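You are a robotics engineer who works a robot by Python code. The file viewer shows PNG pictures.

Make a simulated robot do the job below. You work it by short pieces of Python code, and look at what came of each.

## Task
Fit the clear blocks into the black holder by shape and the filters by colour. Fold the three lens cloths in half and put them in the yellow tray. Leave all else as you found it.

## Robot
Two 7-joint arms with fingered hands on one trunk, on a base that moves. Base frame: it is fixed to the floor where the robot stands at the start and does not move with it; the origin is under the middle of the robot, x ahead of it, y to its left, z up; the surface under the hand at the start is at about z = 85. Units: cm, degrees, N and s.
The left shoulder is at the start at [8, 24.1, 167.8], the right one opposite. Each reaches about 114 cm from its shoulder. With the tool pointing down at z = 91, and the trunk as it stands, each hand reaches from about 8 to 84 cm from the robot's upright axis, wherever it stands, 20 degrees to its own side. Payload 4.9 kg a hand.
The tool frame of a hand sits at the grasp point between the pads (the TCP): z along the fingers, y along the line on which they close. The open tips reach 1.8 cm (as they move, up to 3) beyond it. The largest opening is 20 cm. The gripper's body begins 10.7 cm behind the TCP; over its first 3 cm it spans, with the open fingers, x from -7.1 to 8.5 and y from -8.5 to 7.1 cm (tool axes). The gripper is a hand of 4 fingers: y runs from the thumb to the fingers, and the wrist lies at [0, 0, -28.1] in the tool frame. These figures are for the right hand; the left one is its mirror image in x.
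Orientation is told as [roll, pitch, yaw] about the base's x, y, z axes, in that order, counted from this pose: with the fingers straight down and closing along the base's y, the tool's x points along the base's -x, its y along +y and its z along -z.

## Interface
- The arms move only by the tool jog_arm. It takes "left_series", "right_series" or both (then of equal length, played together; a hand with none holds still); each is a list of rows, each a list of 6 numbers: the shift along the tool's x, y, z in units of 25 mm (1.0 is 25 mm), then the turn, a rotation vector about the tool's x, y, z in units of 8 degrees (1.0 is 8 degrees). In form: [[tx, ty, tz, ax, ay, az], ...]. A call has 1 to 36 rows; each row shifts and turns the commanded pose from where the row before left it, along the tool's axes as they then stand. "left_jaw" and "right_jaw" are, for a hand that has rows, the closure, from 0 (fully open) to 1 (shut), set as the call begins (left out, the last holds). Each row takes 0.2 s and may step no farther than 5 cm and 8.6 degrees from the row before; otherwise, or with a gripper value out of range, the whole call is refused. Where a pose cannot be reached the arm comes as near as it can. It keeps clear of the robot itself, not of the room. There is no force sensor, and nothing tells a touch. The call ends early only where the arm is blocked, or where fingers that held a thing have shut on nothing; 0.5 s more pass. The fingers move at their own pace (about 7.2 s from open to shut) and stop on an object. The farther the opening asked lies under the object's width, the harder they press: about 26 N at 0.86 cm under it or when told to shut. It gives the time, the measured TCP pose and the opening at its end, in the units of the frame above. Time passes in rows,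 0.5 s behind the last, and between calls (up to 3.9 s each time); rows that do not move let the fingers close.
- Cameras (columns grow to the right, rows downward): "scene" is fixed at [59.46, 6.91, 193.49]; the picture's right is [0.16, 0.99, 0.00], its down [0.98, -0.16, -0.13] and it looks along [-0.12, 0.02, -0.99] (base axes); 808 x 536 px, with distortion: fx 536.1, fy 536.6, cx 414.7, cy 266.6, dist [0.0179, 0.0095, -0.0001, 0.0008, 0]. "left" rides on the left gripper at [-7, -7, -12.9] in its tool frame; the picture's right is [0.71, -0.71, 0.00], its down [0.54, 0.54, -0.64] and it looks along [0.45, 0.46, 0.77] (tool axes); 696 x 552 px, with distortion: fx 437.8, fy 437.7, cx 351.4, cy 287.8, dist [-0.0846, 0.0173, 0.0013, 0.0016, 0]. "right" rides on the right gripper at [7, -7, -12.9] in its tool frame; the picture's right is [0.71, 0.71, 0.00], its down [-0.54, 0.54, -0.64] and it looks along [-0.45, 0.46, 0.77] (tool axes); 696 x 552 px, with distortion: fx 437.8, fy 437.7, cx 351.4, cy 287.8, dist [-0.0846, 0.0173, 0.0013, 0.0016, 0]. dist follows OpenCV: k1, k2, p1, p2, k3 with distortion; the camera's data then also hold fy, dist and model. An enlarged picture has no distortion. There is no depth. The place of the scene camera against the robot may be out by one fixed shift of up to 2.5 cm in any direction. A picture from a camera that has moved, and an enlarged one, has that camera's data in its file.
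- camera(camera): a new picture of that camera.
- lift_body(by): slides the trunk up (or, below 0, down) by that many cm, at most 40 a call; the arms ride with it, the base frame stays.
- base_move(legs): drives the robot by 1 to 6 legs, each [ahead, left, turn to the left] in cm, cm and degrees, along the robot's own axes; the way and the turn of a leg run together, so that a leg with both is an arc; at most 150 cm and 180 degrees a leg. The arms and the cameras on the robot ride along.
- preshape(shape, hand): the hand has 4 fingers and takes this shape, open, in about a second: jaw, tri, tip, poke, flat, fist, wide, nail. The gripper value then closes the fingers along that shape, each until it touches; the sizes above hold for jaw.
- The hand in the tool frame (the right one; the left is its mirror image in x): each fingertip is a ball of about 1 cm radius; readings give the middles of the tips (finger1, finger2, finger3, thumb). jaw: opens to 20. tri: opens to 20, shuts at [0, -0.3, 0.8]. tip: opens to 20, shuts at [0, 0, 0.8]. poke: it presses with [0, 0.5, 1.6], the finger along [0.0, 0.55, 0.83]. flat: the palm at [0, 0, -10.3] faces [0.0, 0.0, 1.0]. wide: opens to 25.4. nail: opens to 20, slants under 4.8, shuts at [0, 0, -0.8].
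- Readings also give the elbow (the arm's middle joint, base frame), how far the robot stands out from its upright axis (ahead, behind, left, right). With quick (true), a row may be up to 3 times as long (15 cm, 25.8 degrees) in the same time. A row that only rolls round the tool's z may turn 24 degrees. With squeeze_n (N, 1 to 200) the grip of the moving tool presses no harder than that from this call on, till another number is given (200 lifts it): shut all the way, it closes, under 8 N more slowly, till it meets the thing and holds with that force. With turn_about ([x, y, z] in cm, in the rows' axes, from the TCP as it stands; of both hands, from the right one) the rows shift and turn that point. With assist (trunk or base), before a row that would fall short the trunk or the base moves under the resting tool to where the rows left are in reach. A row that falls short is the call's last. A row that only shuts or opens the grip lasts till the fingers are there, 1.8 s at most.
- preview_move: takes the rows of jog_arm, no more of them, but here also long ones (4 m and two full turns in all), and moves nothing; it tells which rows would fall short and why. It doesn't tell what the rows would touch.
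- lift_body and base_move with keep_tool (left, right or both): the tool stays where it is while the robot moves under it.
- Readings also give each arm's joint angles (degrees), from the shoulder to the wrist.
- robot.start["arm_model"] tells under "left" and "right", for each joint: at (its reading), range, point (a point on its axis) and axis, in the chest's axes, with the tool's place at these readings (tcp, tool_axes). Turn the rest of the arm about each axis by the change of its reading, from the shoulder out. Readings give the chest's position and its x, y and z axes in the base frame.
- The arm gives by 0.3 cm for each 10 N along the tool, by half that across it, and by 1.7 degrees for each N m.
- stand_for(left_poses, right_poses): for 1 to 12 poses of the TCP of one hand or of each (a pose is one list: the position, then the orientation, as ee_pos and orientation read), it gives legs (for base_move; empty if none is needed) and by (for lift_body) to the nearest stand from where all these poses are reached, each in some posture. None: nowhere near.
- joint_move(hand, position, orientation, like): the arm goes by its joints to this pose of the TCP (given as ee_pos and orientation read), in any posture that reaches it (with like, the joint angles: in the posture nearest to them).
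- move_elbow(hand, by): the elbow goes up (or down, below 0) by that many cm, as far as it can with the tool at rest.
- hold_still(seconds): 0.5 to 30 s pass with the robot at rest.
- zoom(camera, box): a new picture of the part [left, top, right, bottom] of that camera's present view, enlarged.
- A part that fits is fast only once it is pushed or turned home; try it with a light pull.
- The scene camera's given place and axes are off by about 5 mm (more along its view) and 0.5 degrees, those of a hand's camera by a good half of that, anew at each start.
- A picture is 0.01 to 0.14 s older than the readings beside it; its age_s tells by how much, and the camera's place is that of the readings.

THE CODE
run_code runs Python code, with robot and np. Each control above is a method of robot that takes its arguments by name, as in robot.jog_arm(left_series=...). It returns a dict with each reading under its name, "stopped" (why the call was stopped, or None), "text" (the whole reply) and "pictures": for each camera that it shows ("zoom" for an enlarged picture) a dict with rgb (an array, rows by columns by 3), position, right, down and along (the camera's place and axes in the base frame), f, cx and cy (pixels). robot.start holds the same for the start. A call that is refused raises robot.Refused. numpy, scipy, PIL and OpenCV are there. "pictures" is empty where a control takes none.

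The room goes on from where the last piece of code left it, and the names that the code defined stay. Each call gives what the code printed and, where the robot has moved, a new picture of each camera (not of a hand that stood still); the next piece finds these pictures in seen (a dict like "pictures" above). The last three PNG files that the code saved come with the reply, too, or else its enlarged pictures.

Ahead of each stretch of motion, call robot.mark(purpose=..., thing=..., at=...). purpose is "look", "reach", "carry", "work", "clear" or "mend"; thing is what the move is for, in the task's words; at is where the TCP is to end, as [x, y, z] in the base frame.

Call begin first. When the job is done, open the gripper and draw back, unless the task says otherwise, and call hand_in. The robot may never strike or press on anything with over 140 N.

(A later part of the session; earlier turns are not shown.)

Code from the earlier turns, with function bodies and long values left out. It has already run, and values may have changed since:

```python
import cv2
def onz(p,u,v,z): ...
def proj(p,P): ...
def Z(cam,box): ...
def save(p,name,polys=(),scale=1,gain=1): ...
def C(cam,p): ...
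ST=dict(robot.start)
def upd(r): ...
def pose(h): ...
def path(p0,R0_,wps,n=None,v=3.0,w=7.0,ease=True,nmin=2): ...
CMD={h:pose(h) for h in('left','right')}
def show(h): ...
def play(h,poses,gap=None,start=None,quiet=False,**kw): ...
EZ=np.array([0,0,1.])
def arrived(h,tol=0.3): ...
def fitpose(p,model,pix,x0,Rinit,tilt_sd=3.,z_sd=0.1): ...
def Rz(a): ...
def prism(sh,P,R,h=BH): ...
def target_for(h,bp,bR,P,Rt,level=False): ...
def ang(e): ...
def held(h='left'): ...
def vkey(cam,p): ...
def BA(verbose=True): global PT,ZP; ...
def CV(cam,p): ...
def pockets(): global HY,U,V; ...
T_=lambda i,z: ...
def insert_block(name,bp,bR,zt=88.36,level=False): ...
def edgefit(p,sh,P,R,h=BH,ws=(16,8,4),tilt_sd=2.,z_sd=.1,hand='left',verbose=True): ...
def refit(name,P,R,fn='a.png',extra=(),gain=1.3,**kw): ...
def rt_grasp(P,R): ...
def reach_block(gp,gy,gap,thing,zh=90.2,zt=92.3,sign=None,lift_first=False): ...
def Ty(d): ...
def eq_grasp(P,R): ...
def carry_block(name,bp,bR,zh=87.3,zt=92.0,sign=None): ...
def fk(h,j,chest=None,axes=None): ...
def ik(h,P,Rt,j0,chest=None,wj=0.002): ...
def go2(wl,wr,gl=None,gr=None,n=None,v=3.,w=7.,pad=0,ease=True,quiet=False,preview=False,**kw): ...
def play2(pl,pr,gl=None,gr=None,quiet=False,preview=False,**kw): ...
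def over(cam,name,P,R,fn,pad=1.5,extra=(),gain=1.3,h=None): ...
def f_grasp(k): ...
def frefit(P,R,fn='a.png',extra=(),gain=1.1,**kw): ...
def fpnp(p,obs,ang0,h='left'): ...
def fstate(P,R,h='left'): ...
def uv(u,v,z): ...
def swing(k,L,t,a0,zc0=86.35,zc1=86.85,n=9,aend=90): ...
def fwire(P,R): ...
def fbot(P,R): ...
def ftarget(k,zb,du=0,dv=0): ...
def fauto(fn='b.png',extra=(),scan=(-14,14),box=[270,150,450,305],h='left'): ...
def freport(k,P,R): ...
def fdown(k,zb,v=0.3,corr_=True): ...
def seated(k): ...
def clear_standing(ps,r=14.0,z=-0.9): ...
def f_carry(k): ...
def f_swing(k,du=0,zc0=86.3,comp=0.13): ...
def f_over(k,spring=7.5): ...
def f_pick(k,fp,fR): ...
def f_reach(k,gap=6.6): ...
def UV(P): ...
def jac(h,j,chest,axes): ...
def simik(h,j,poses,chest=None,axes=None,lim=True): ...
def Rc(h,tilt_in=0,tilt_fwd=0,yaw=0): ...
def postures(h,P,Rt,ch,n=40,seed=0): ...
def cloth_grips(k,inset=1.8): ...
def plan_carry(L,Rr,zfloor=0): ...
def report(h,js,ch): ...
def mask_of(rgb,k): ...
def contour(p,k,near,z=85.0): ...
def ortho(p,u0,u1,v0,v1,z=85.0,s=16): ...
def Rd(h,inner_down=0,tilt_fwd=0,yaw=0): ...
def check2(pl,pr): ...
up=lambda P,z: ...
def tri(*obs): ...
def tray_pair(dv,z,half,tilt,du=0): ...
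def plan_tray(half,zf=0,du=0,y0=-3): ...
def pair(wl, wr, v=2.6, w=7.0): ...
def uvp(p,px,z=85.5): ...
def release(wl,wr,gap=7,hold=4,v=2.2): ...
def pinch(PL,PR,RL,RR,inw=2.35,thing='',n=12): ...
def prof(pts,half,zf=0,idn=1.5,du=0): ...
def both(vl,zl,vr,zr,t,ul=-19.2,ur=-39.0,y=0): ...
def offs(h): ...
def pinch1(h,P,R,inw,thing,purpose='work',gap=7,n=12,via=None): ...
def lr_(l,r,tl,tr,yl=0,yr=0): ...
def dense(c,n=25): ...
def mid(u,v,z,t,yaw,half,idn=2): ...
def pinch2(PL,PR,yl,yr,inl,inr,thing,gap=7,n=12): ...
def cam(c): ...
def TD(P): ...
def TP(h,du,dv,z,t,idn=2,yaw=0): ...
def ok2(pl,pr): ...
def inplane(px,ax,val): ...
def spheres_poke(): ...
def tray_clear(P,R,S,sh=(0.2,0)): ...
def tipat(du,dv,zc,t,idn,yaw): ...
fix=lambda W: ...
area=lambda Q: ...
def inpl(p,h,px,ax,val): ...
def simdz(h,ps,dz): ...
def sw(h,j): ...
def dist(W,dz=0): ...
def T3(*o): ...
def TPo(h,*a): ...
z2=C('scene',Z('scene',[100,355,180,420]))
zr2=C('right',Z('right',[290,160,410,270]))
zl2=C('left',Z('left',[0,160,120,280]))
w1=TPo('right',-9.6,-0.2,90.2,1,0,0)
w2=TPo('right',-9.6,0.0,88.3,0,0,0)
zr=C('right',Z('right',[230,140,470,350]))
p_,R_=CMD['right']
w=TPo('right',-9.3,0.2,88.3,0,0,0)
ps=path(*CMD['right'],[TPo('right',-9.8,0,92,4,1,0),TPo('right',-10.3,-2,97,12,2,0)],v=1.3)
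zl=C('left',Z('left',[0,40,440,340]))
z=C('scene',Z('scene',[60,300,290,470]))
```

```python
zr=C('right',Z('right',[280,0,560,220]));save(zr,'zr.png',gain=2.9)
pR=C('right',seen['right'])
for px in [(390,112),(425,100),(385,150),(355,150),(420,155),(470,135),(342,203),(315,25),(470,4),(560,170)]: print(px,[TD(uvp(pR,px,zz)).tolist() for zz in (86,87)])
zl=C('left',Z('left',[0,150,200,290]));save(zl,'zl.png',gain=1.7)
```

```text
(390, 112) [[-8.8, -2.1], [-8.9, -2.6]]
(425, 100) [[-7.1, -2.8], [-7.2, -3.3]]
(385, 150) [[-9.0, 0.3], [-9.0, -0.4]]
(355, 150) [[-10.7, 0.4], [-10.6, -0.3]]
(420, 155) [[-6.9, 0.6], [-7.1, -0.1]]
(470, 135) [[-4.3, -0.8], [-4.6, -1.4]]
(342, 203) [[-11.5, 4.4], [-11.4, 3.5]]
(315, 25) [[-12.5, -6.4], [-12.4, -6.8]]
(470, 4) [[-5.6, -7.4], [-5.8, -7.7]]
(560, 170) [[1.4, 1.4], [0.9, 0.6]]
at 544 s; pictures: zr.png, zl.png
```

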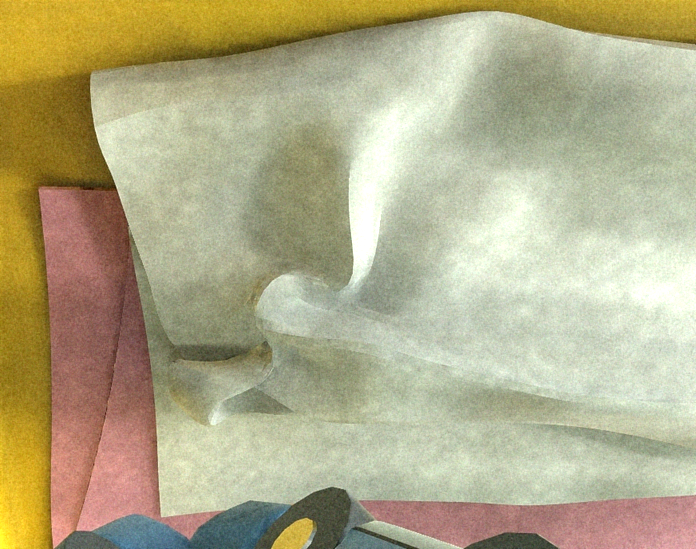

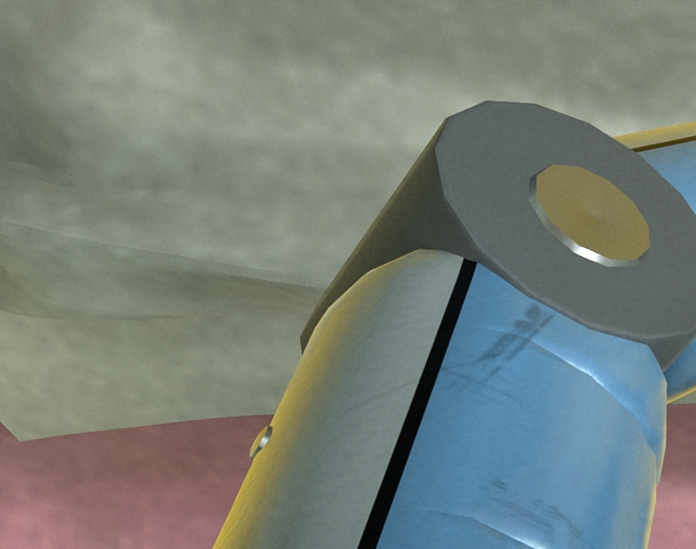

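```python
wl=[TPo('left',10.2,-0.4,91.2,5,-1,0),TPo('left',9.7,0.5,89.4,3.5,-1,0),TPo('left',9.7,0.6,87.95,3,-1,0)]
wr=[TPo('right',-8.8,-1.5,92.5,5,1,0),TPo('right',-8.3,-1.2,89.5,1,0,0),TPo('right',-8.3,-1.2,87.98,0,0,0)]
pl,pr=pair(wl,wr,v=.9);print(len(pl),dist(wl[-1]))
if ok2(pl,pr):
    robot.mark(purpose='mend',thing='white lens cloth',at=[float(x) for x in wl[-1][0]])
    r=play2(pl,pr,gl=7,gr=6)
zl=C('left',Z('left',[200,110,500,380]));save(zl,'zl.png',gain=1.5)
```

```text
13 84.7
left t 547.1 pos [64.92, -31.73, 87.96] ori [3.1, 1.5, -141.3] gap 6.97 | cmd [ 64.8  -31.62  87.68] [   2.83    1.41 -141.55] 
  j [-40.7, 50.0, -13.5, 36.9, 8.9, -82.8, -2.6] elbow [35.3, -0.5, 123.2] tips [[-4.5, -0.09, 0.78], [-0.03, 4.37, 0.82], [4.37, -0.02, 0.79], [0.07, -4.35, 0.83]] stopped None
right t 547.1 pos [60.95, -49.39, 88.02] ori [-0.1, 0.1, -51.5] gap 6.07 | cmd [ 61.   -49.48  88.08] [  0.     0.   -51.56] 
  j [8.8, 18.9, 21.9, 90.3, -7.3, -107.6, -70.2] elbow [25.7, -28.3, 107.8] tips [[3.98, -0.03, 0.78], [0.03, 3.94, 0.74], [-3.99, -0.02, 0.76], [0.03, -4.04, 0.8]] stopped None
at 547 s; pictures: scene, right, left, zl.png
```

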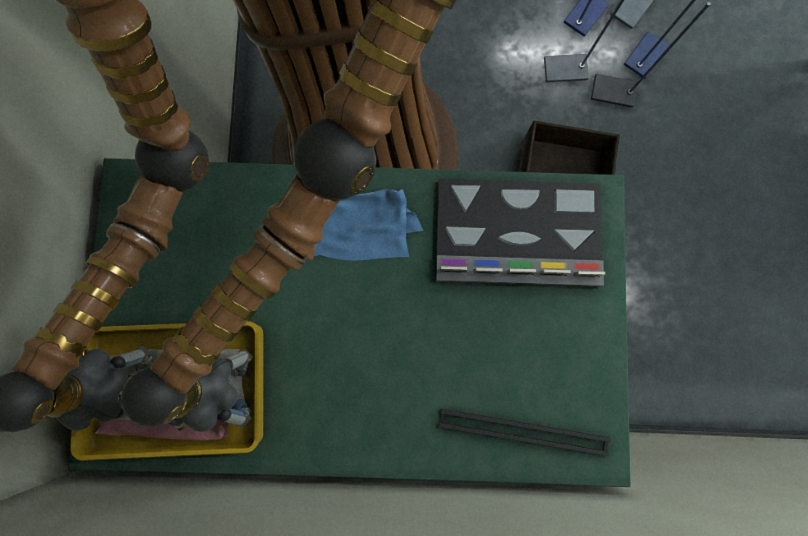

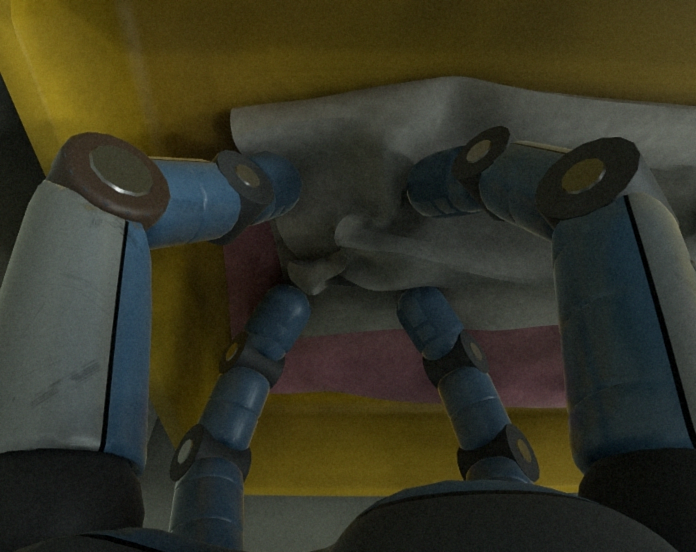

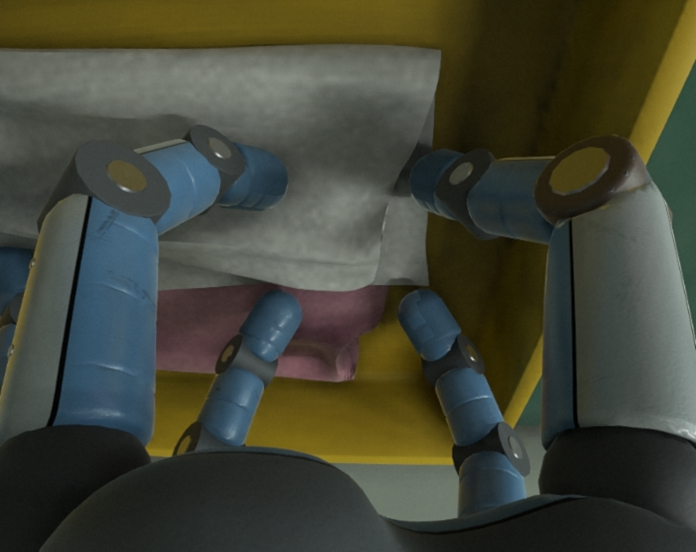

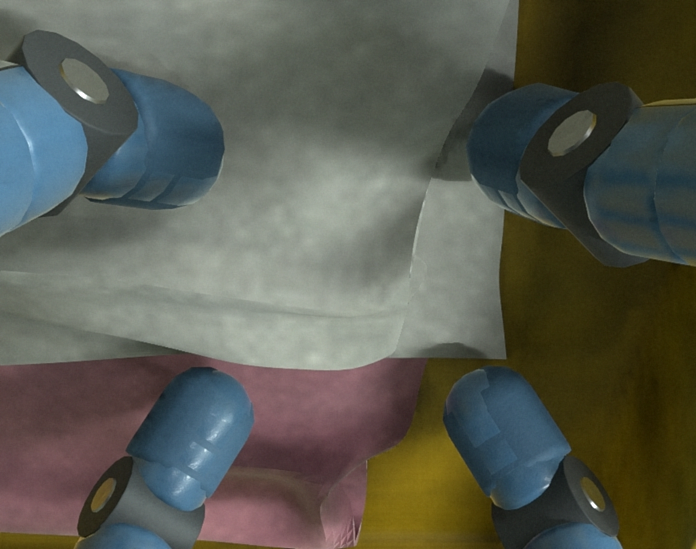

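```python
L_,R_=CMD['left'],CMD['right']
up_=lambda W,k:(W[0]+EZ*k,W[1])
pl=[L_]*10+[up_(L_,k) for k in (.1,.2,.25,.25,.25)];pr=[R_]*9+[up_(R_,k) for k in (.1,.2,.25,.25,.25,.25)]
r=play2(pl,pr,gl=0,gr=0,squeeze_n=18)
pl,pr=pair([TPo('left',9.9,-0.8,92.5,7,0,0)],[TPo('right',-8.3,-2.2,92.5,6,1,0)],v=1.0);r=play2(pl,pr)
z=C('scene',Z('scene',[60,300,290,470]));save(z,'z.png',gain=1.4)
```

```text
left t 553.1 pos [64.86, -31.84, 88.38] ori [3.3, 1.5, -141.4] gap 0.0 | cmd [ 64.8  -31.62  87.93] [   2.83    1.41 -141.55] 
  j [-40.6, 49.8, -13.5, 37.9, 8.9, -83.3, -2.5] elbow [35.2, -0.4, 123.0] tips [[-1.02, -0.12, 1.27], [0.1, 1.56, 1.38], [0.36, 0.19, 0.96], [-0.02, -1.14, 1.11]] stopped None
right t 553.1 pos [60.97, -49.39, 88.25] ori [0.0, 0.1, -51.5] gap 0.04 | cmd [ 61.   -49.48  88.33] [  0.     0.   -51.56] 
  j [8.8, 19.0, 21.9, 90.4, -7.3, -107.9, -70.3] elbow [25.8, -28.3, 107.8] tips [[1.72, 0.1, 0.92], [0.0, 1.3, 0.91], [-0.99, 0.06, 0.95], [0.01, -0.94, 0.96]] stopped None
left t 555.1 pos [63.46, -31.33, 92.53] ori [5.2, 5.0, -141.3] gap 0.0 | cmd [ 63.43 -31.26  92.23] [   4.96    4.94 -141.35] 
  j [-39.7, 44.1, -15.4, 54.4, 5.6, -91.9, 0.2] elbow [33.4, 1.7, 119.5] tips [[-1.02, -0.12, 1.27], [0.1, 1.56, 1.38], [0.36, 0.19, 0.96], [-0.02, -1.14, 1.11]] stopped None
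right t 555.1 pos [60.01, -49.18, 92.52] ori [3.5, -4.7, -51.6] gap 0.07 | cmd [ 60.01 -49.36  92.6 ] [  3.55  -4.94 -51.77] 
  j [8.1, 15.7, 22.1, 100.9, -4.7, -109.5, -70.0] elbow [23.4, -27.8, 106.8] tips [[1.72, 0.1, 0.92], [0.0, 1.3, 0.91], [-0.99, 0.06, 0.95], [0.01, -0.94, 0.96]] stopped None
at 555 s; pictures: scene, right, left, z.png
```

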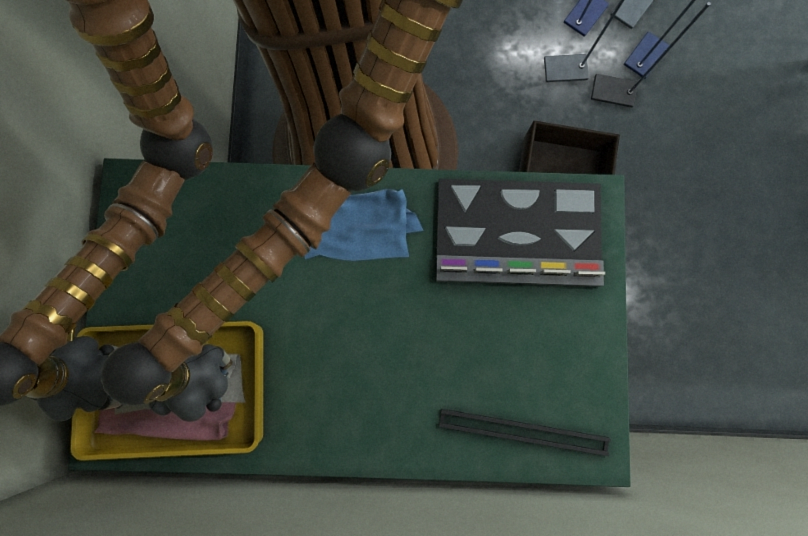

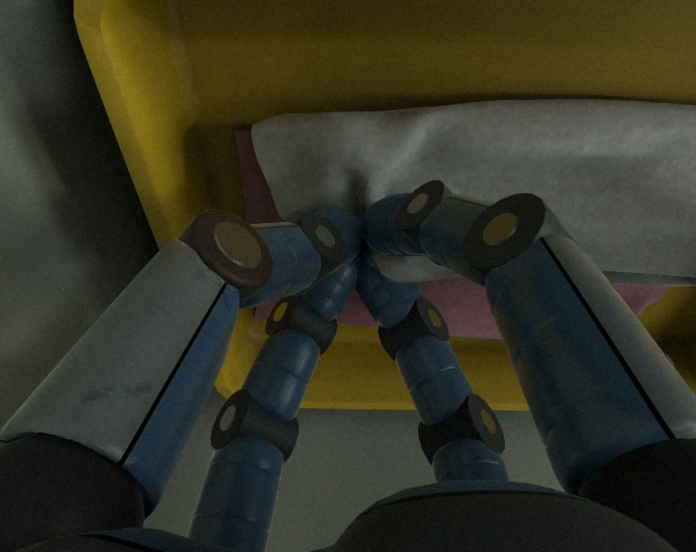

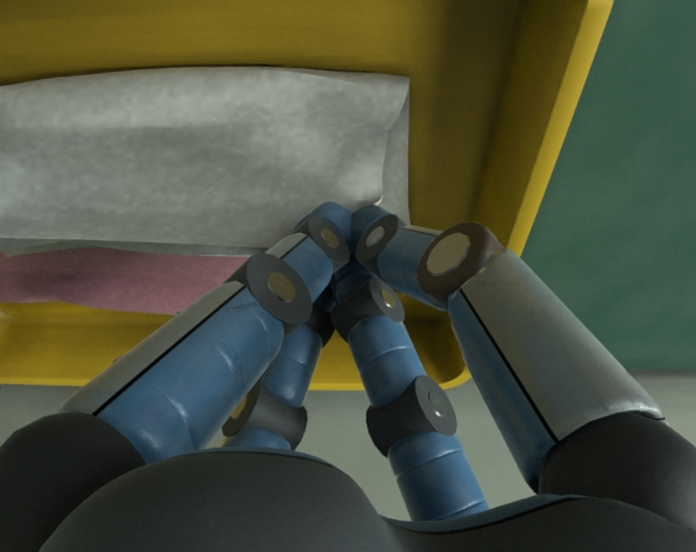

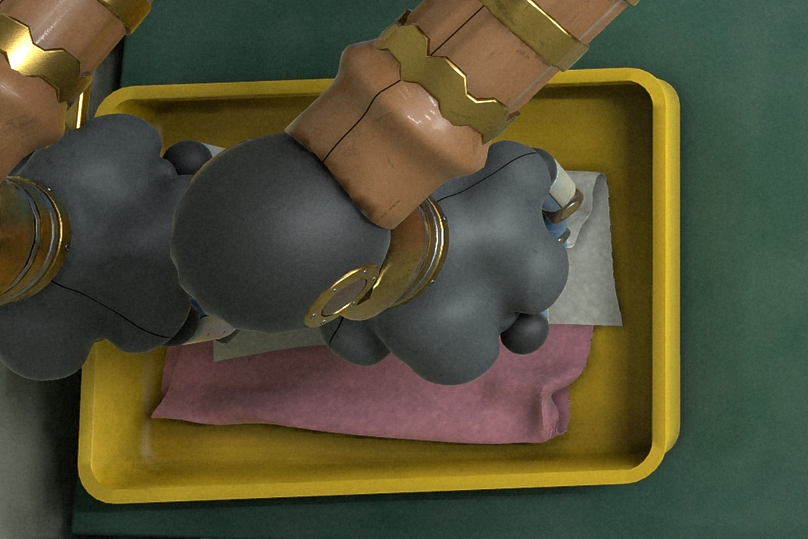

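```python
wl=[TPo('left',10.2,-2.5,98,14,1,0),TPo('left',10.4,-0.5,105.5,22,2,0)];wr=[TPo('right',-8.3,-3,98,14,1,0),TPo('right',-8.2,-0.5,105.5,22,2,0)]
pl,pr=pair(wl,wr,v=1.7);check2(pl,pr)
if ok2(pl,pr):
    robot.mark(purpose='mend',thing='white lens cloth',at=[float(x) for x in wl[-1][0]+8*EZ])
    r=play2(pl,pr)
    if not r['stopped']:
        r=upd(robot.lift_body(by=8))
        for h in('left','right'): CMD[h]=(CMD[h][0]+8*EZ,CMD[h][1]);show(h)
z=C('scene',Z('scene',[20,280,290,480]));save(z,'z.png',gain=1.4)
```

```text
left j3 -20..-16 j4min 54 j6min -102 j7 0..3 elbowU 8..9 elbow r min 32 zmin 117 wristU min -20
right j3 22..24 j4min 101 j6min -111 j7 -70..-69 elbowU -23..-23 elbow r min 35 zmin 106 wristU min -38
left t 560.0 pos [63.77, -30.87, 105.59] ori [14.9, 16.7, -138.9] gap 0.0 | cmd [ 63.79 -30.8  105.23] [  14.64   16.72 -139.01] 
  j [-38.2, 41.0, -20.4, 77.1, -4.7, -102.6, 2.8] elbow [32.4, 3.1, 117.7] tips [[-1.08, 0.01, 0.98], [-0.16, 1.27, 1.08], [0.8, 0.04, 0.82], [0.03, -1.21, 0.95]] stopped None
right t 560.0 pos [61.63, -49.3, 105.53] ori [14.6, -16.6, -54.1] gap 0.07 | cmd [ 61.71 -49.46 105.6 ] [ 14.64 -16.72 -54.11] 
  j [6.4, 16.3, 25.1, 118.1, 0.6, -112.0, -69.4] elbow [23.9, -27.5, 107.0] tips [[1.59, 0.1, 0.93], [-0.12, 1.37, 0.87], [-0.99, 0.06, 0.95], [0.01, -0.94, 0.96]] stopped None
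left t 561.6 pos [63.81, -30.86, 113.49] ori [14.8, 16.7, -138.9] gap 0.11 | cmd [ 63.79 -30.8  113.23] [  14.64   16.72 -139.01] 
  j [-38.3, 41.0, -20.4, 77.0, -4.7, -102.5, 2.8] elbow [32.4, 3.1, 125.6] tips [[-1.11, 0.05, 0.91], [-0.27, 1.41, 0.93], [0.76, 0.23, 0.68], [0.0, -1.22, 0.9]] stopped None
right t 561.6 pos [61.65, -49.33, 113.47] ori [14.6, -16.5, -54.1] gap 0.07 | cmd [ 61.71 -49.46 113.6 ] [ 14.64 -16.72 -54.11] 
  j [6.1, 16.3, 25.4, 118.1, 0.6, -111.9, -69.6] elbow [23.9, -27.5, 115.0] tips [[1.59, 0.1, 0.93], [-0.12, 1.37, 0.87], [-0.99, 0.06, 0.95], [0.01, -0.94, 0.96]] stopped None
at 562 s; pictures: scene, right, left, z.png
```

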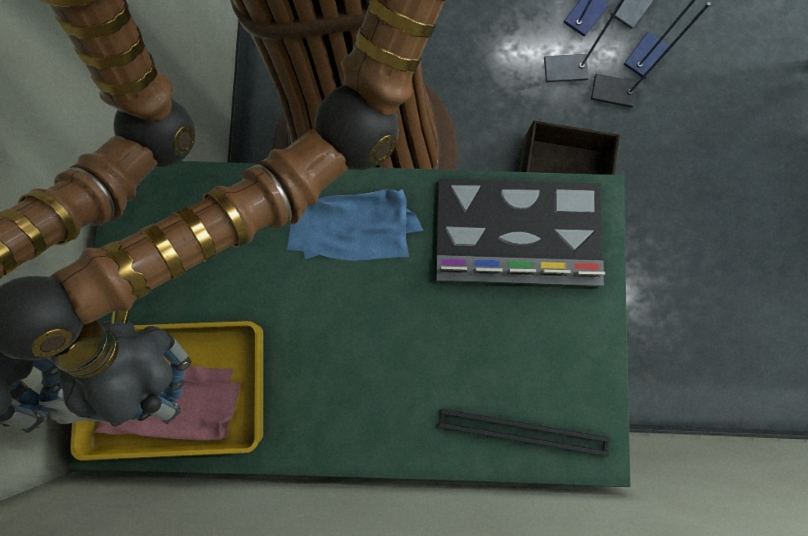

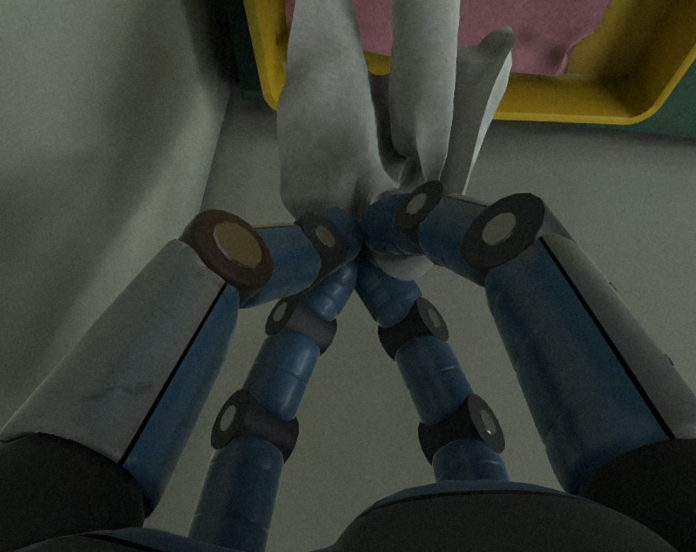

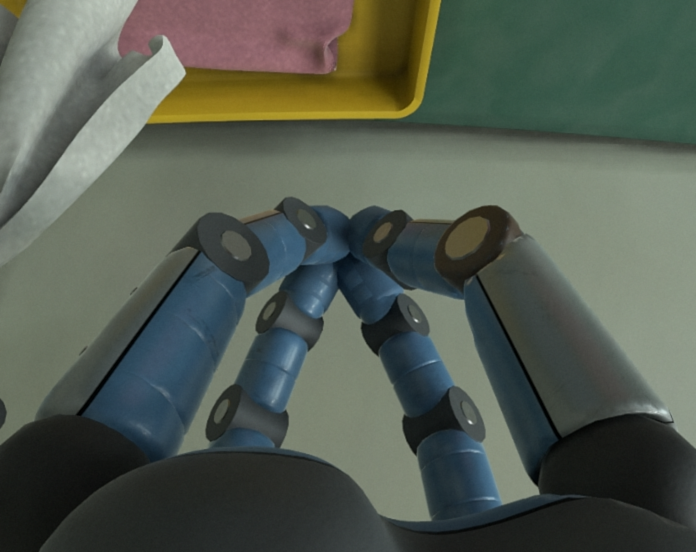

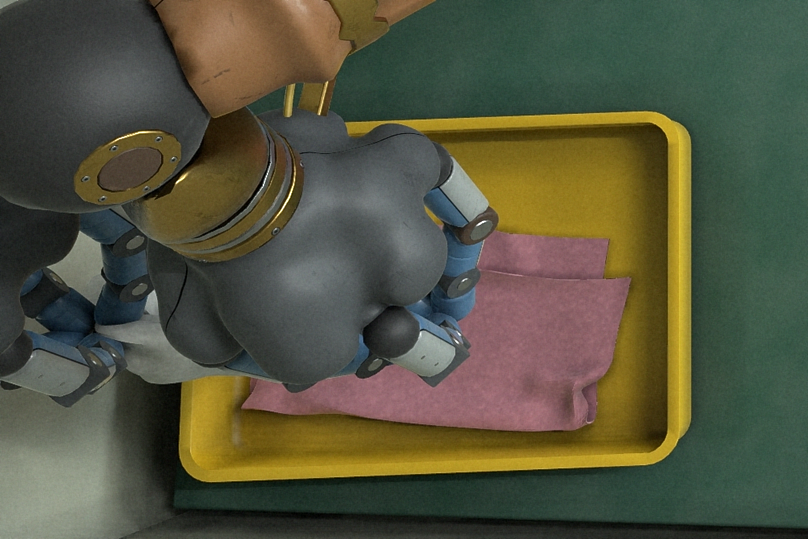

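```python
zl=C('left',Z('left',[0,0,280,280]));save(zl,'zl.png',gain=1.4)
zr=C('right',Z('right',[270,0,570,300]));save(zr,'zr.png',gain=2.6)
print(TD(pose('right')[0]),pose('right')[0][2])
```

```text
[-8.1 -0.6] 113.47
at 566 s; pictures: zl.png, zr.png
```

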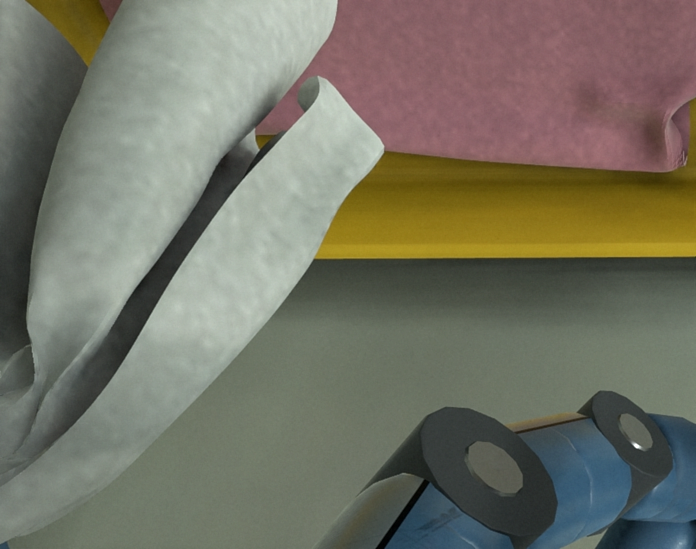

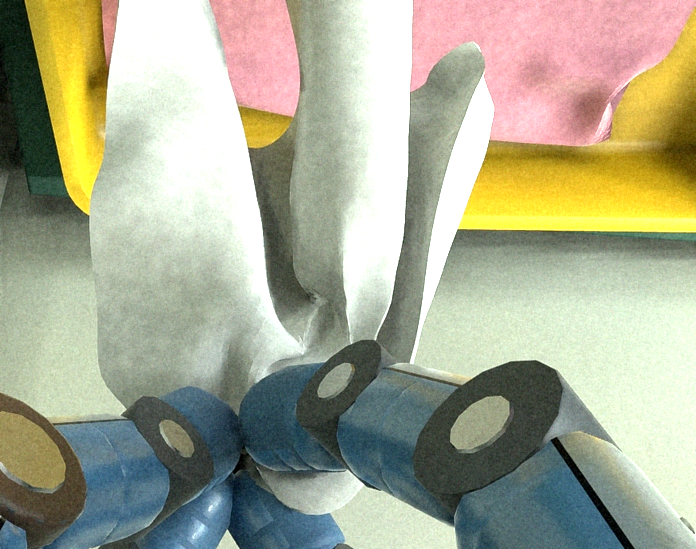

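```python
print('corner',T3((zl,384,148),(zr,493,112)),'curl',T3((zl,318,77),(zr,476,43)))
def edge_match(pa,pts_a,pb,curve_b,z0=88,z1=115):
    cb=np.array(curve_b,float);cb=np.vstack([np.linspace(a,b,30) for a,b in zip(cb,cb[1:])]);out=[]
    for q in pts_a:
        zs=np.arange(z0,z1,.05);X=np.array([onz(pa,q[0],q[1],zz) for zz in zs]);uvb=proj(pb,X)
        d=np.min(np.linalg.norm(uvb[:,None]-cb[None],axis=2),axis=1);i=d.argmin();out.append((TD(X[i]).tolist(),round(float(zs[i]),1),round(float(d[i]),1)))
    return out
print('free edge',*edge_match(zl,[(345,198),(315,258),(230,365),(130,465)],zr,[(493,112),(488,155),(460,230),(430,315),(414,362),(400,420)]),sep='\n')
print('strip fold',*edge_match(zl,[(300,120),(250,170),(180,265),(120,370)],zr,[(484,75),(462,125),(440,190),(428,260),(416,350),(410,400)]),sep='\n')
```

```text
corner ([0.1, 1.4], 97.48, 2.4) curl ([-1.1, -0.8], 97.45, 1.0)
free edge
([-0.6, 1.3], 100.2, 0.3)
([-1.4, 1.9], 102.2, 0.8)
([-2.9, 1.9], 106.4, 0.8)
([-4.0, 1.3], 110.2, 5.6)
strip fold
([-1.2, -0.7], 99.4, 0.3)
([-2.1, -0.7], 101.7, 0.5)
([-3.1, -0.6], 105.3, 0.3)
([-3.8, -0.3], 108.6, 0.8)
at 566 s; pictures: none, as the robot has not moved
```

```python
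print(robot.start['arm_model']['right']['range'],ST['chest position'])
ch=np.array(ST['chest position'])
def simq(h,W,dz):
    # trunk and arms ride up by dz first, then the path W in the world
    ps=path(CMD[h][0]+dz*EZ,CMD[h][1],W)
    return simik(h,ST[h+'_joint angles'],[(p-dz*EZ,R) for p,R in ps])
Rr=CMD['right'][1]
for dz in (10,16,20):
  for (u_,v_,z_) in [(-14,64,123),(-18,68,123),(-10,66,123)]:
    for yw in (65,):
        q=simq('right',[(uv(u_,v_,z_),Rz(yw)@Rr)],dz);print(dz,u_,v_,yw,report('right',q,ch),np.round(q[-1]))
for dz in (10,16,20):
    q=simq('left',[(uv(5,60,115),Rd('left',-40,12,0)),(uv(-3,57,108),Rd('left',-75,0,0)),(uv(-9,57,106.5),Rd('left',-75,0,0))],dz);print(dz,report('left',q,ch),np.round(q[-1]))
```

```text
[[-107.0, 107.0], [-66.0, 124.0], [-147.0, 147.0], [2.0, 147.0], [-164.0, 164.0], [-115.0, 115.0], [-172.0, 172.0]] [0.56, -0.32, 156.83]
10 -14 64 65 j3 -51..25 j4min 117 j6min -114 j7 -88..-71 elbowU -32..-23 elbow r min 36 zmin 114 wristU min -37 [  56.   19.  -51.  120.   36. -114.  -88.]
10 -18 68 65 j3 -40..25 j4min 113 j6min -114 j7 -94..-71 elbowU -32..-23 elbow r min 36 zmin 115 wristU min -37 [  50.   21.  -40.  113.   37. -114.  -94.]
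10 -10 66 65 j3 -38..25 j4min 117 j6min -114 j7 -88..-71 elbowU -29..-22 elbow r min 36 zmin 114 wristU min -36 [  40.   18.  -38.  117.   32. -114.  -88.]
16 -14 64 65 j3 15..25 j4min 116 j6min -114 j7 -107..-71 elbowU -23..-21 elbow r min 31 zmin 113 wristU min -37 [  -1.    9.   15.  116.   20. -114. -107.]
16 -18 68 65 j3 12..25 j4min 109 j6min -114 j7 -112..-71 elbowU -23..-22 elbow r min 34 zmin 114 wristU min -37 [   6.   14.   12.  109.   20. -114. -112.]
16 -10 66 65 j3 13..25 j4min 113 j6min -112 j7 -103..-71 elbowU -23..-20 elbow r min 32 zmin 114 wristU min -36 [  -4.   11.   13.  113.   18. -112. -103.]
20 -14 64 65 j3 15..25 j4min 113 j6min -111 j7 -108..-71 elbowU -23..-22 elbow r min 30 zmin 113 wristU min -37 [  -2.    6.   15.  113.   19. -109. -108.]
20 -18 68 65 j3 16..25 j4min 106 j6min -111 j7 -114..-71 elbowU -23..-22 elbow r min 33 zmin 114 wristU min -37 [   2.   12.   16.  106.   19. -109. -114.]
20 -10 66 65 j3 13..25 j4min 110 j6min -111 j7 -105..-71 elbowU -23..-21 elbow r min 31 zmin 113 wristU min -36 [  -4.    9.   13.  110.   18. -107. -105.]
10 j3 -20..2 j4min 68 j6min -103 j7 -52..1 elbowU 10..25 elbow r min 29 zmin 114 wristU min -18 [-18.  13.  -0.  68.  76. -81. -52.]
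16 j3 -20..1 j4min 55 j6min -102 j7 -62..1 elbowU 10..25 elbow r min 29 zmin 113 wristU min -18 [-18.  16.  -1.  55.  78. -78. -62.]
20 j3 -20..1 j4min 42 j6min -102 j7 -70..1 elbowU 10..26 elbow r min 28 zmin 113 wristU min -18 [-18.  20.  -0.  42.  80. -77. -70.]
at 566 s; pictures: none, as the robot has not moved
```

```python
robot.mark(purpose='mend',thing='white lens cloth',at=[float(x) for x in uv(12,58,110)])
r=upd(robot.lift_body(by=16))
for h in('left','right'): CMD[h]=(CMD[h][0]+16*EZ,CMD[h][1])
Rr=CMD['right'][1]
wl=[(uv(0,63,122),Rd('left',-30,14,2)),(uv(11,59,111),Rd('left',-75,0,0))]
wr=[(uv(-24,68,126.5),Rz(33)@Rr),(uv(-10,66,124),Rz(70)@Rr)]
def pair2(wl,wr,v=2.6,w=7.):
    a=path(*CMD['left'],wl,v=v,w=w);b=path(*CMD['right'],wr,v=v,w=w);n=max(len(a),len(b))
    return path(*CMD['left'],wl,n=n),path(*CMD['right'],wr,n=n)
pl,pr=pair2(wl,wr,v=2.2,w=5);print(len(pl));check2(pl,pr)
if ok2(pl,pr):
    r=play2(pl,pr,gl=6)
    z=C('scene',Z('scene',[140,230,460,450]));save(z,'z.png',gain=1.4)
```

```text
23
left j3 -20..8 j4min 58 j6min -102 j7 -62..2 elbowU 10..28 elbow r min 30 zmin 130 wristU min -19
right j3 5..25 j4min 112 j6min -114 j7 -106..-70 elbowU -23..-20 elbow r min 33 zmin 130 wristU min -37
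left t 575.1 pos [60.08, -0.33, 111.36] ori [69.3, -42.9, -176.2] gap 5.98 | cmd [ 60.02  -0.21 111.  ] [  69.25  -43.08 -176.25] 
  j [-2.7, 17.3, 7.2, 61.0, 69.9, -100.5, -60.7] elbow [25.2, 23.9, 131.4] tips [[-3.96, -0.01, 0.82], [0.01, 3.98, 0.83], [4.06, 0.01, 0.76], [-0.02, -4.0, 0.87]] stopped None
right t 575.1 pos [62.86, -22.05, 123.82] ori [14.6, -16.7, 16.1] gap 0.07 | cmd [ 62.97 -22.15 124.  ] [ 14.64 -16.72  15.89] 
  j [-1.7, 11.7, 11.2, 113.4, 19.9, -114.6, -107.6] elbow [21.1, -24.4, 129.9] tips [[1.55, 0.29, 0.8], [-0.22, 1.31, 0.79], [-0.88, -0.03, 0.9], [-0.03, -0.93, 0.81]] stopped None
at 575 s; pictures: scene, right, left, z.png
```

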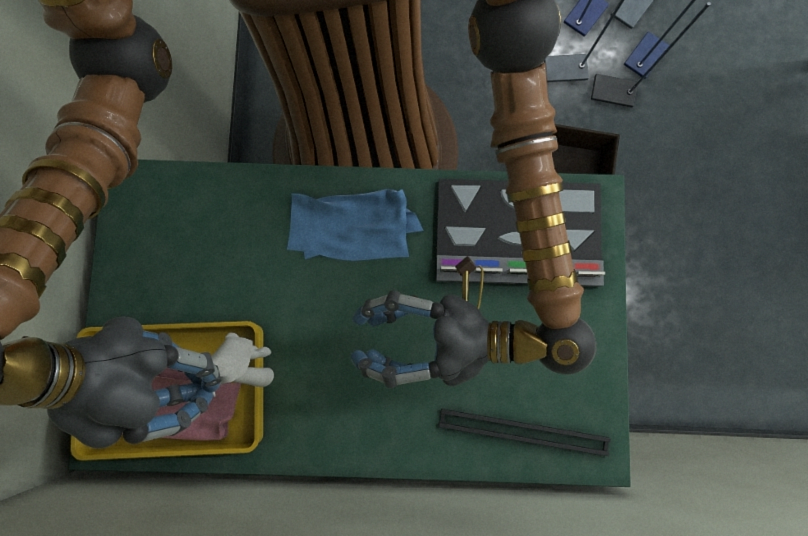

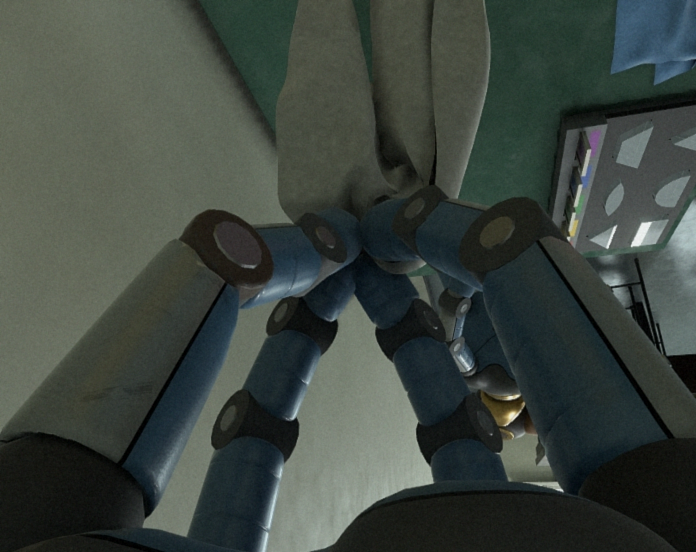

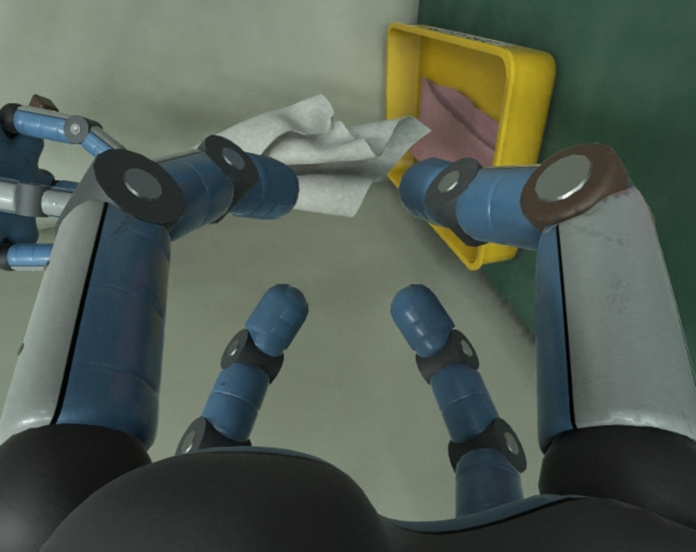

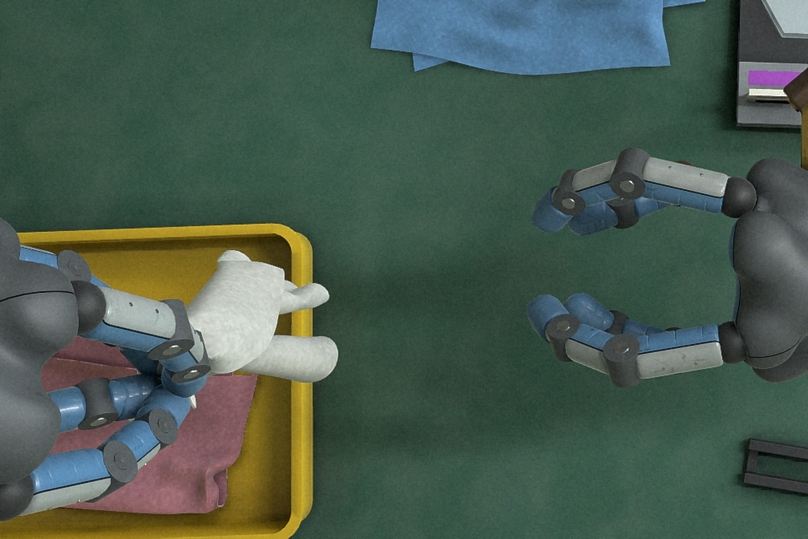

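```python
zl=C('left',Z('left',[200,60,460,260]));save(zl,'zl.png',gain=1.4)
z=C('scene',Z('scene',[190,315,300,405]));save(z,'z.png',gain=1.2)
zl2=C('left',Z('left',[200,60,460,260]));print(np.abs(zl2['rgb'].astype(int)-zl['rgb']).mean(),ST['t'])
```

```text
5.13677340898464 575.1
at 580 s; pictures: zl.png, z.png
```

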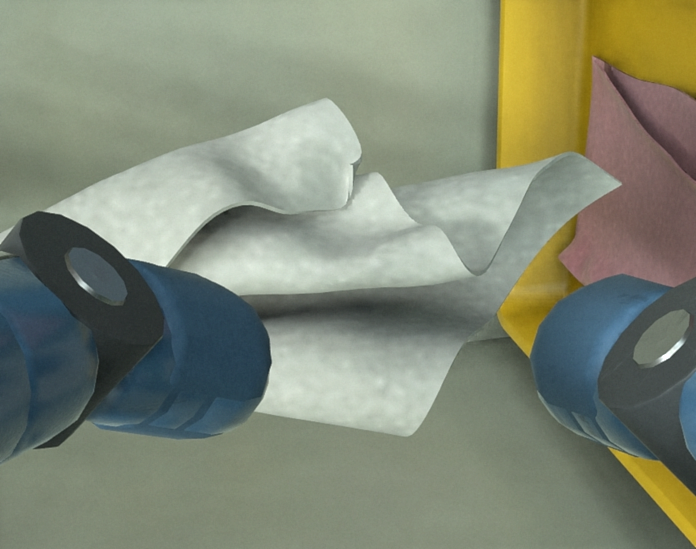

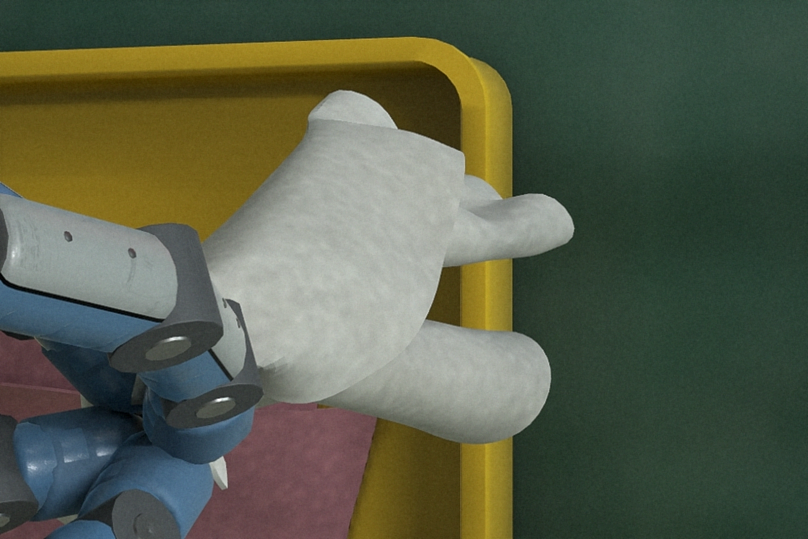

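```python
def U3(*o):
    X,e=tri(*o);return np.round(UV(X),1).tolist(),round(float(np.abs(e).max()),1)
def edge_matchU(pa,pts_a,pb,curve_b,z0=92,z1=126):
    cb=np.array(curve_b,float);cb=np.vstack([np.linspace(a,b,30) for a,b in zip(cb,cb[1:])]);out=[]
    for q in pts_a:
        zs=np.arange(z0,z1,.05);X=np.array([onz(pa,q[0],q[1],zz) for zz in zs]);uvb=proj(pb,X)
        d=np.min(np.linalg.norm(uvb[:,None]-cb[None],axis=2),axis=1);i=d.argmin();out.append((np.round(UV(X[i]),1).tolist(),round(float(d[i]),1)))
    return out
for a in [(350,205),(355,165),(328,98)]:
    for b in [(464,153),(308,125),(455,215)]: print(a,b,U3((zl,)+a,(z,)+b))
print(*edge_matchU(z,[(464,155),(458,205),(442,270),(420,330),(380,368),(320,400)],zl,[(355,165),(350,205),(290,214),(240,205),(200,230),(170,265)]),sep='\n')
print('lowest',[np.round(UV(onz(zl,622,183,zz)),1).tolist() for zz in (92,94,96,98)])
zl3=C('left',Z('left',[200,60,460,260]));save(zl3,'zl.png',gain=1.4)
z3=C('scene',Z('scene',[190,315,300,405]));save(z3,'z.png',gain=1.2)
```

```text
(350, 205) (464, 153) ([-7.4, 60.2, 108.1], 8.0)
(350, 205) (308, 125) ([-11.3, 60.6, 107.5], 44.7)
(350, 205) (455, 215) ([-7.8, 61.2, 107.9], 18.6)
(355, 165) (464, 153) ([-7.7, 59.8, 107.8], 10.9)
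(355, 165) (308, 125) ([-11.7, 60.1, 107.1], 25.2)
(355, 165) (455, 215) ([-8.1, 60.7, 107.6], 37.9)
(328, 98) (464, 153) ([-7.7, 58.9, 108.4], 46.7)
(328, 98) (308, 125) ([-11.8, 59.2, 107.7], 10.9)
(328, 98) (455, 215) ([-8.1, 59.8, 108.2], 74.7)
([-6.7, 60.1, 110.7], 0.2)
([-6.0, 61.2, 113.3], 6.1)
([-6.3, 62.8, 113.2], 57.1)
([-6.8, 64.3, 113.1], 97.9)
([-7.7, 65.2, 113.0], 112.4)
([-9.1, 66.0, 112.9], 114.4)
lowest [[-23.8, 66.9, 92.0], [-19.6, 65.3, 94.0], [-15.5, 63.7, 96.0], [-11.3, 62.1, 98.0]]
at 580 s; pictures: zl.png, z.png
```

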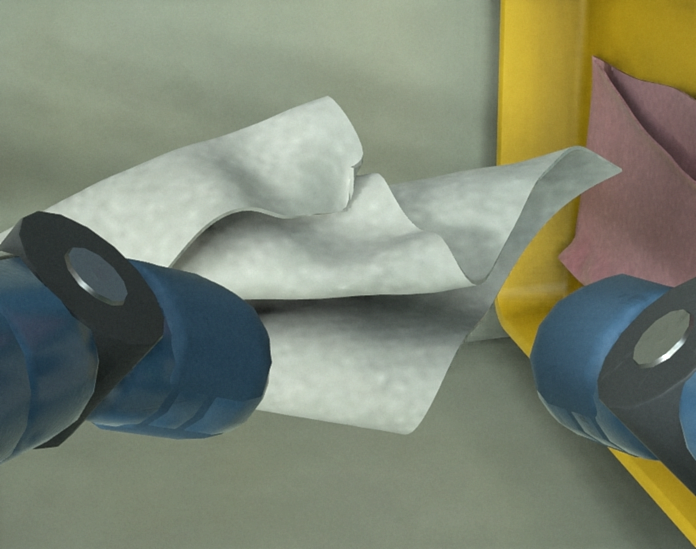

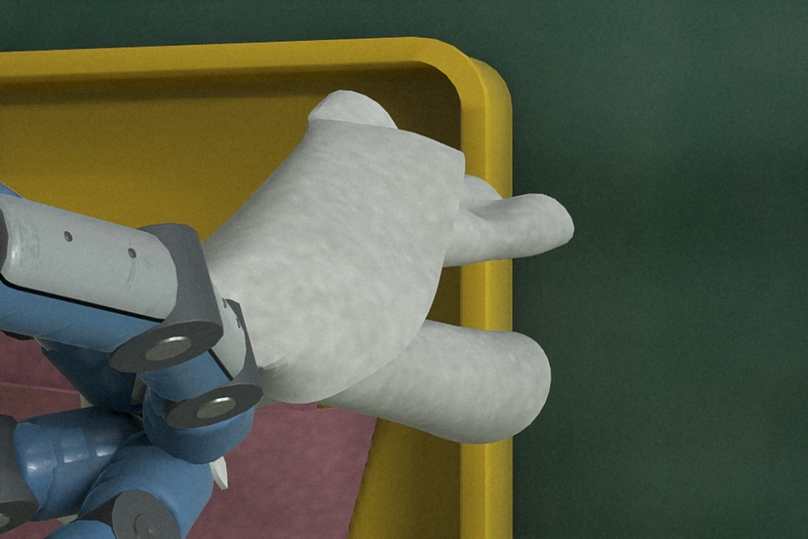

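```python
print('corner',U3((zl3,350,209),(z3,464,153)),'fold end',U3((zl3,328,97),(z3,308,125)))
print('2nd fold tip',U3((zl3,478,285),(z3,573,228)),U3((zl3,440,238),(z3,545,194)),U3((zl3,385,173),(z3,470,176)),U3((zl3,385,173),(z3,340,90)))
print('3rd',U3((zl3,410,433),(z3,550,375)))
print('edge',*edge_matchU(zl3,[(350,209),(320,215),(280,217),(240,210),(205,230),(175,262)],z3,[(464,153),(464,178),(455,220),(442,270),(425,322),(385,365),(320,400),(270,400)],104,122),sep='\n')
print('2nd fold ridge',*edge_matchU(zl3,[(440,292),(380,296),(320,299),(260,299)],z3,[(573,235),(550,254),(500,262),(443,267),(380,280),(320,300)],98,122),sep='\n')
print(UV(pose('left')[0]),UV(pose('right')[0]))
```

```text
corner ([-7.3, 60.3, 108.2], 9.9) fold end ([-11.9, 59.2, 107.7], 11.4)
2nd fold tip ([-5.2, 62.1, 105.0], 4.8) ([-5.9, 61.1, 105.9], 0.6) ([-7.8, 60.3, 106.9], 15.9) ([-10.9, 59.6, 106.5], 43.0)
3rd ([-4.9, 66.1, 107.1], 13.1)
edge
([-7.4, 60.6, 108.1], 1.6)
([-7.2, 60.6, 109.0], 1.1)
([-6.7, 60.3, 110.2], 6.4)
([-6.8, 60.1, 111.2], 8.8)
([-6.0, 60.2, 112.3], 7.2)
([-5.8, 60.9, 113.2], 7.6)
2nd fold ridge
([-6.1, 62.8, 105.8], 0.7)
([-6.5, 62.8, 107.5], 0.8)
([-6.8, 62.9, 109.2], 0.7)
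([-7.4, 62.9, 110.8], 0.9)
[ 10.89  59.08 111.36] [ -9.92  65.87 123.82]
at 580 s; pictures: none, as the robot has not moved
```

```python
oL2=offs('left');print(oL2)
RG=Rd('left',-78,0,-10);tgt=uv(-7.3,59.95,110.8)
ax=RG[:,2];print(UV(ax))
w=(tgt-4.2*ax-oL2,RG)
ps=path(*CMD['left'],[w],v=1.6);print(report('left',simik('left',ST['left_joint angles'],ps),np.array(ST['chest position'])))
robot.mark(purpose='reach',thing='white lens cloth',at=[float(x) for x in tgt])
r=play('left',ps,gap=2.7)
zl=C('left',Z('left',[200,100,460,330]));save(zl,'zl.png',gain=1.4)
z=C('scene',Z('scene',[205,315,315,405]));save(z,'z.png',gain=1.2)
```

```text
[ 0.06 -0.12  0.36]
[-0.96 -0.17 -0.21]
j3 3..7 j4min 41 j6min -100 j7 -67..-62 elbowU 24..28 elbow r min 35 zmin 132 wristU min 24
left t 582.7 pos [58.95, -14.58, 111.62] ori [73.0, -43.6, 171.3] gap 2.64 | cmd [ 58.93 -14.41 111.31] [ 73.27 -43.76 170.98] 
  j [-13.9, 26.5, 3.3, 45.3, 73.9, -94.7, -65.2] elbow [31.0, 18.7, 134.7] tips [[-2.23, 0.03, 0.73], [0.03, 2.33, 0.79], [2.3, 0.0, 0.82], [0.0, -2.32, 0.77]] stopped None
at 583 s; pictures: scene, left, zl.png, z.png
```

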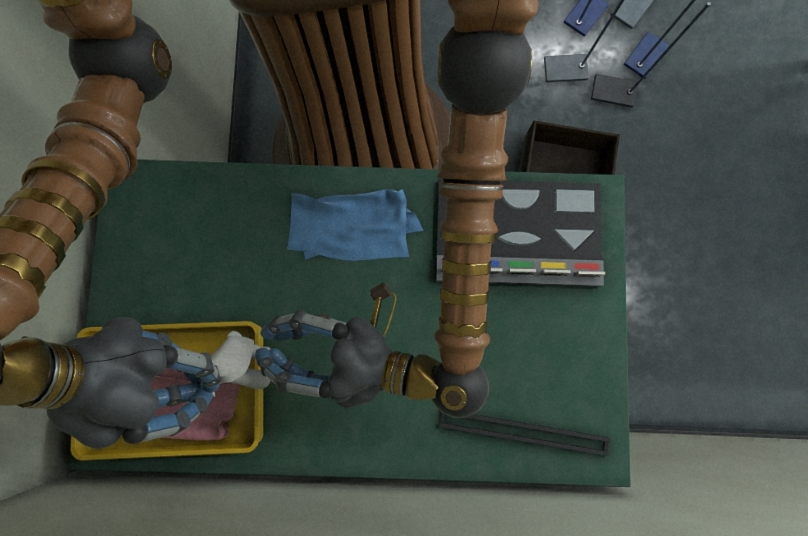

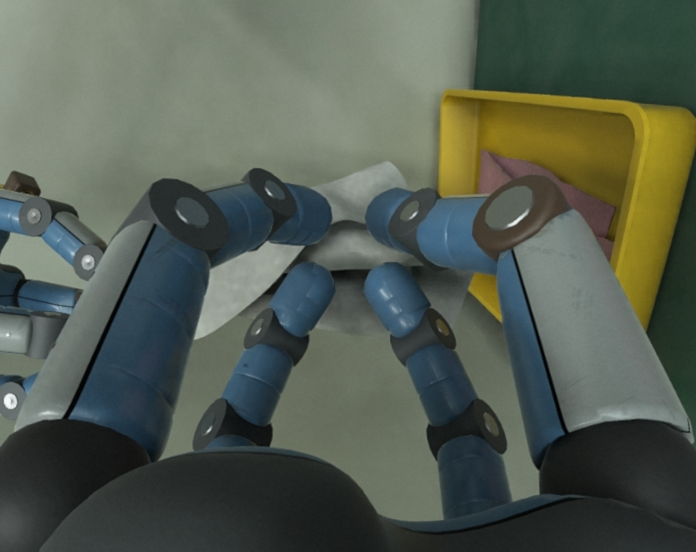

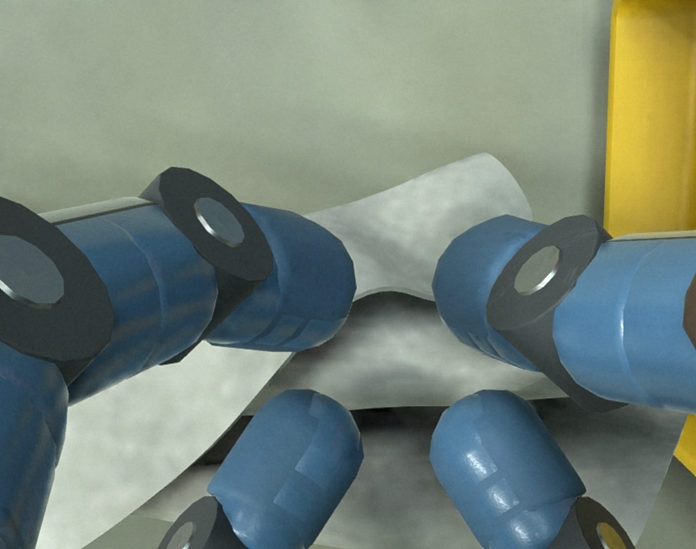

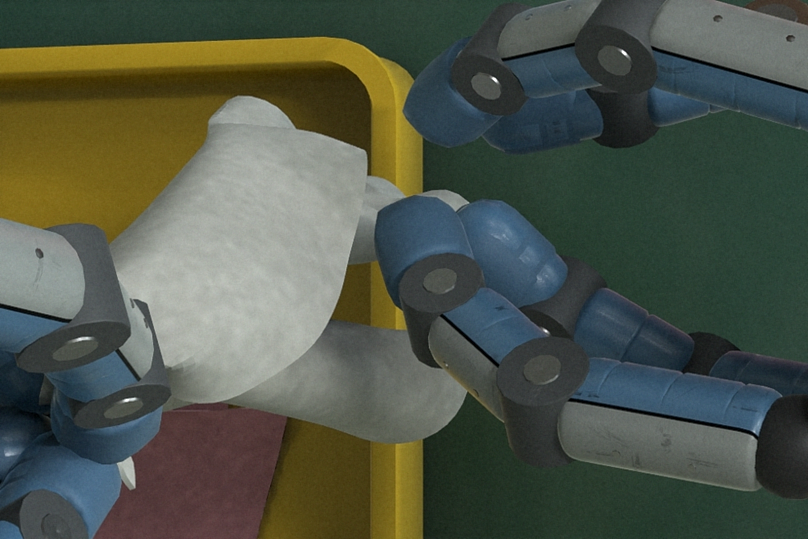

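```python
P_,R_=pose('left');tips=np.array(ST['left_fingertips']);Xt=P_+tips@R_.T
print([np.round(UV(x),1).tolist() for x in Xt]);print(np.round(proj(z,Xt)))
cv=[(366,152),(364,195),(352,250),(340,300),(325,332),(290,362),(250,390),(215,402),(170,400)]
print(*edge_matchU(zl,[(435,300),(385,288),(355,300),(293,352),(240,415),(180,480)],z,cv,104,122),sep='\n')
print(*edge_matchU(zl,[(435,300),(385,288),(355,300),(293,352)],zl3,[(350,209),(320,215),(280,217),(240,210),(205,230),(175,262)],104,122),sep='\n')
im=z['rgb'].copy()
for q in proj(z,Xt): cv2.circle(im,(int(q[0]),int(q[1])),46,(255,0,0),1)
for d in (4.2,):
    for q in proj(z,Xt+d*R_[:,2]): cv2.circle(im,(int(q[0]),int(q[1])),46,(0,255,0),1)
save(im,'z.png',gain=1.2)
```

```text
[[-4.1, 58.9, 113.0], [-4.7, 62.1, 113.0], [-4.0, 62.2, 109.9], [-3.4, 59.0, 109.9]]
[[456. 113.]
 [422. 242.]
 [482. 241.]
 [514. 116.]]
([-7.0, 60.3, 110.1], 2.8)
([-6.9, 59.9, 111.1], 5.4)
([-6.5, 59.9, 111.7], 3.3)
([-5.9, 60.5, 113.0], 11.8)
([-6.2, 61.8, 114.1], 8.0)
([-6.1, 63.0, 115.4], 9.9)
([-11.7, 62.3, 109.0], 0.3)
([-39.2, 72.7, 105.2], 0.2)
([-12.3, 62.3, 110.9], 0.3)
([-10.4, 62.6, 112.7], 0.3)
at 583 s; pictures: z.png
```

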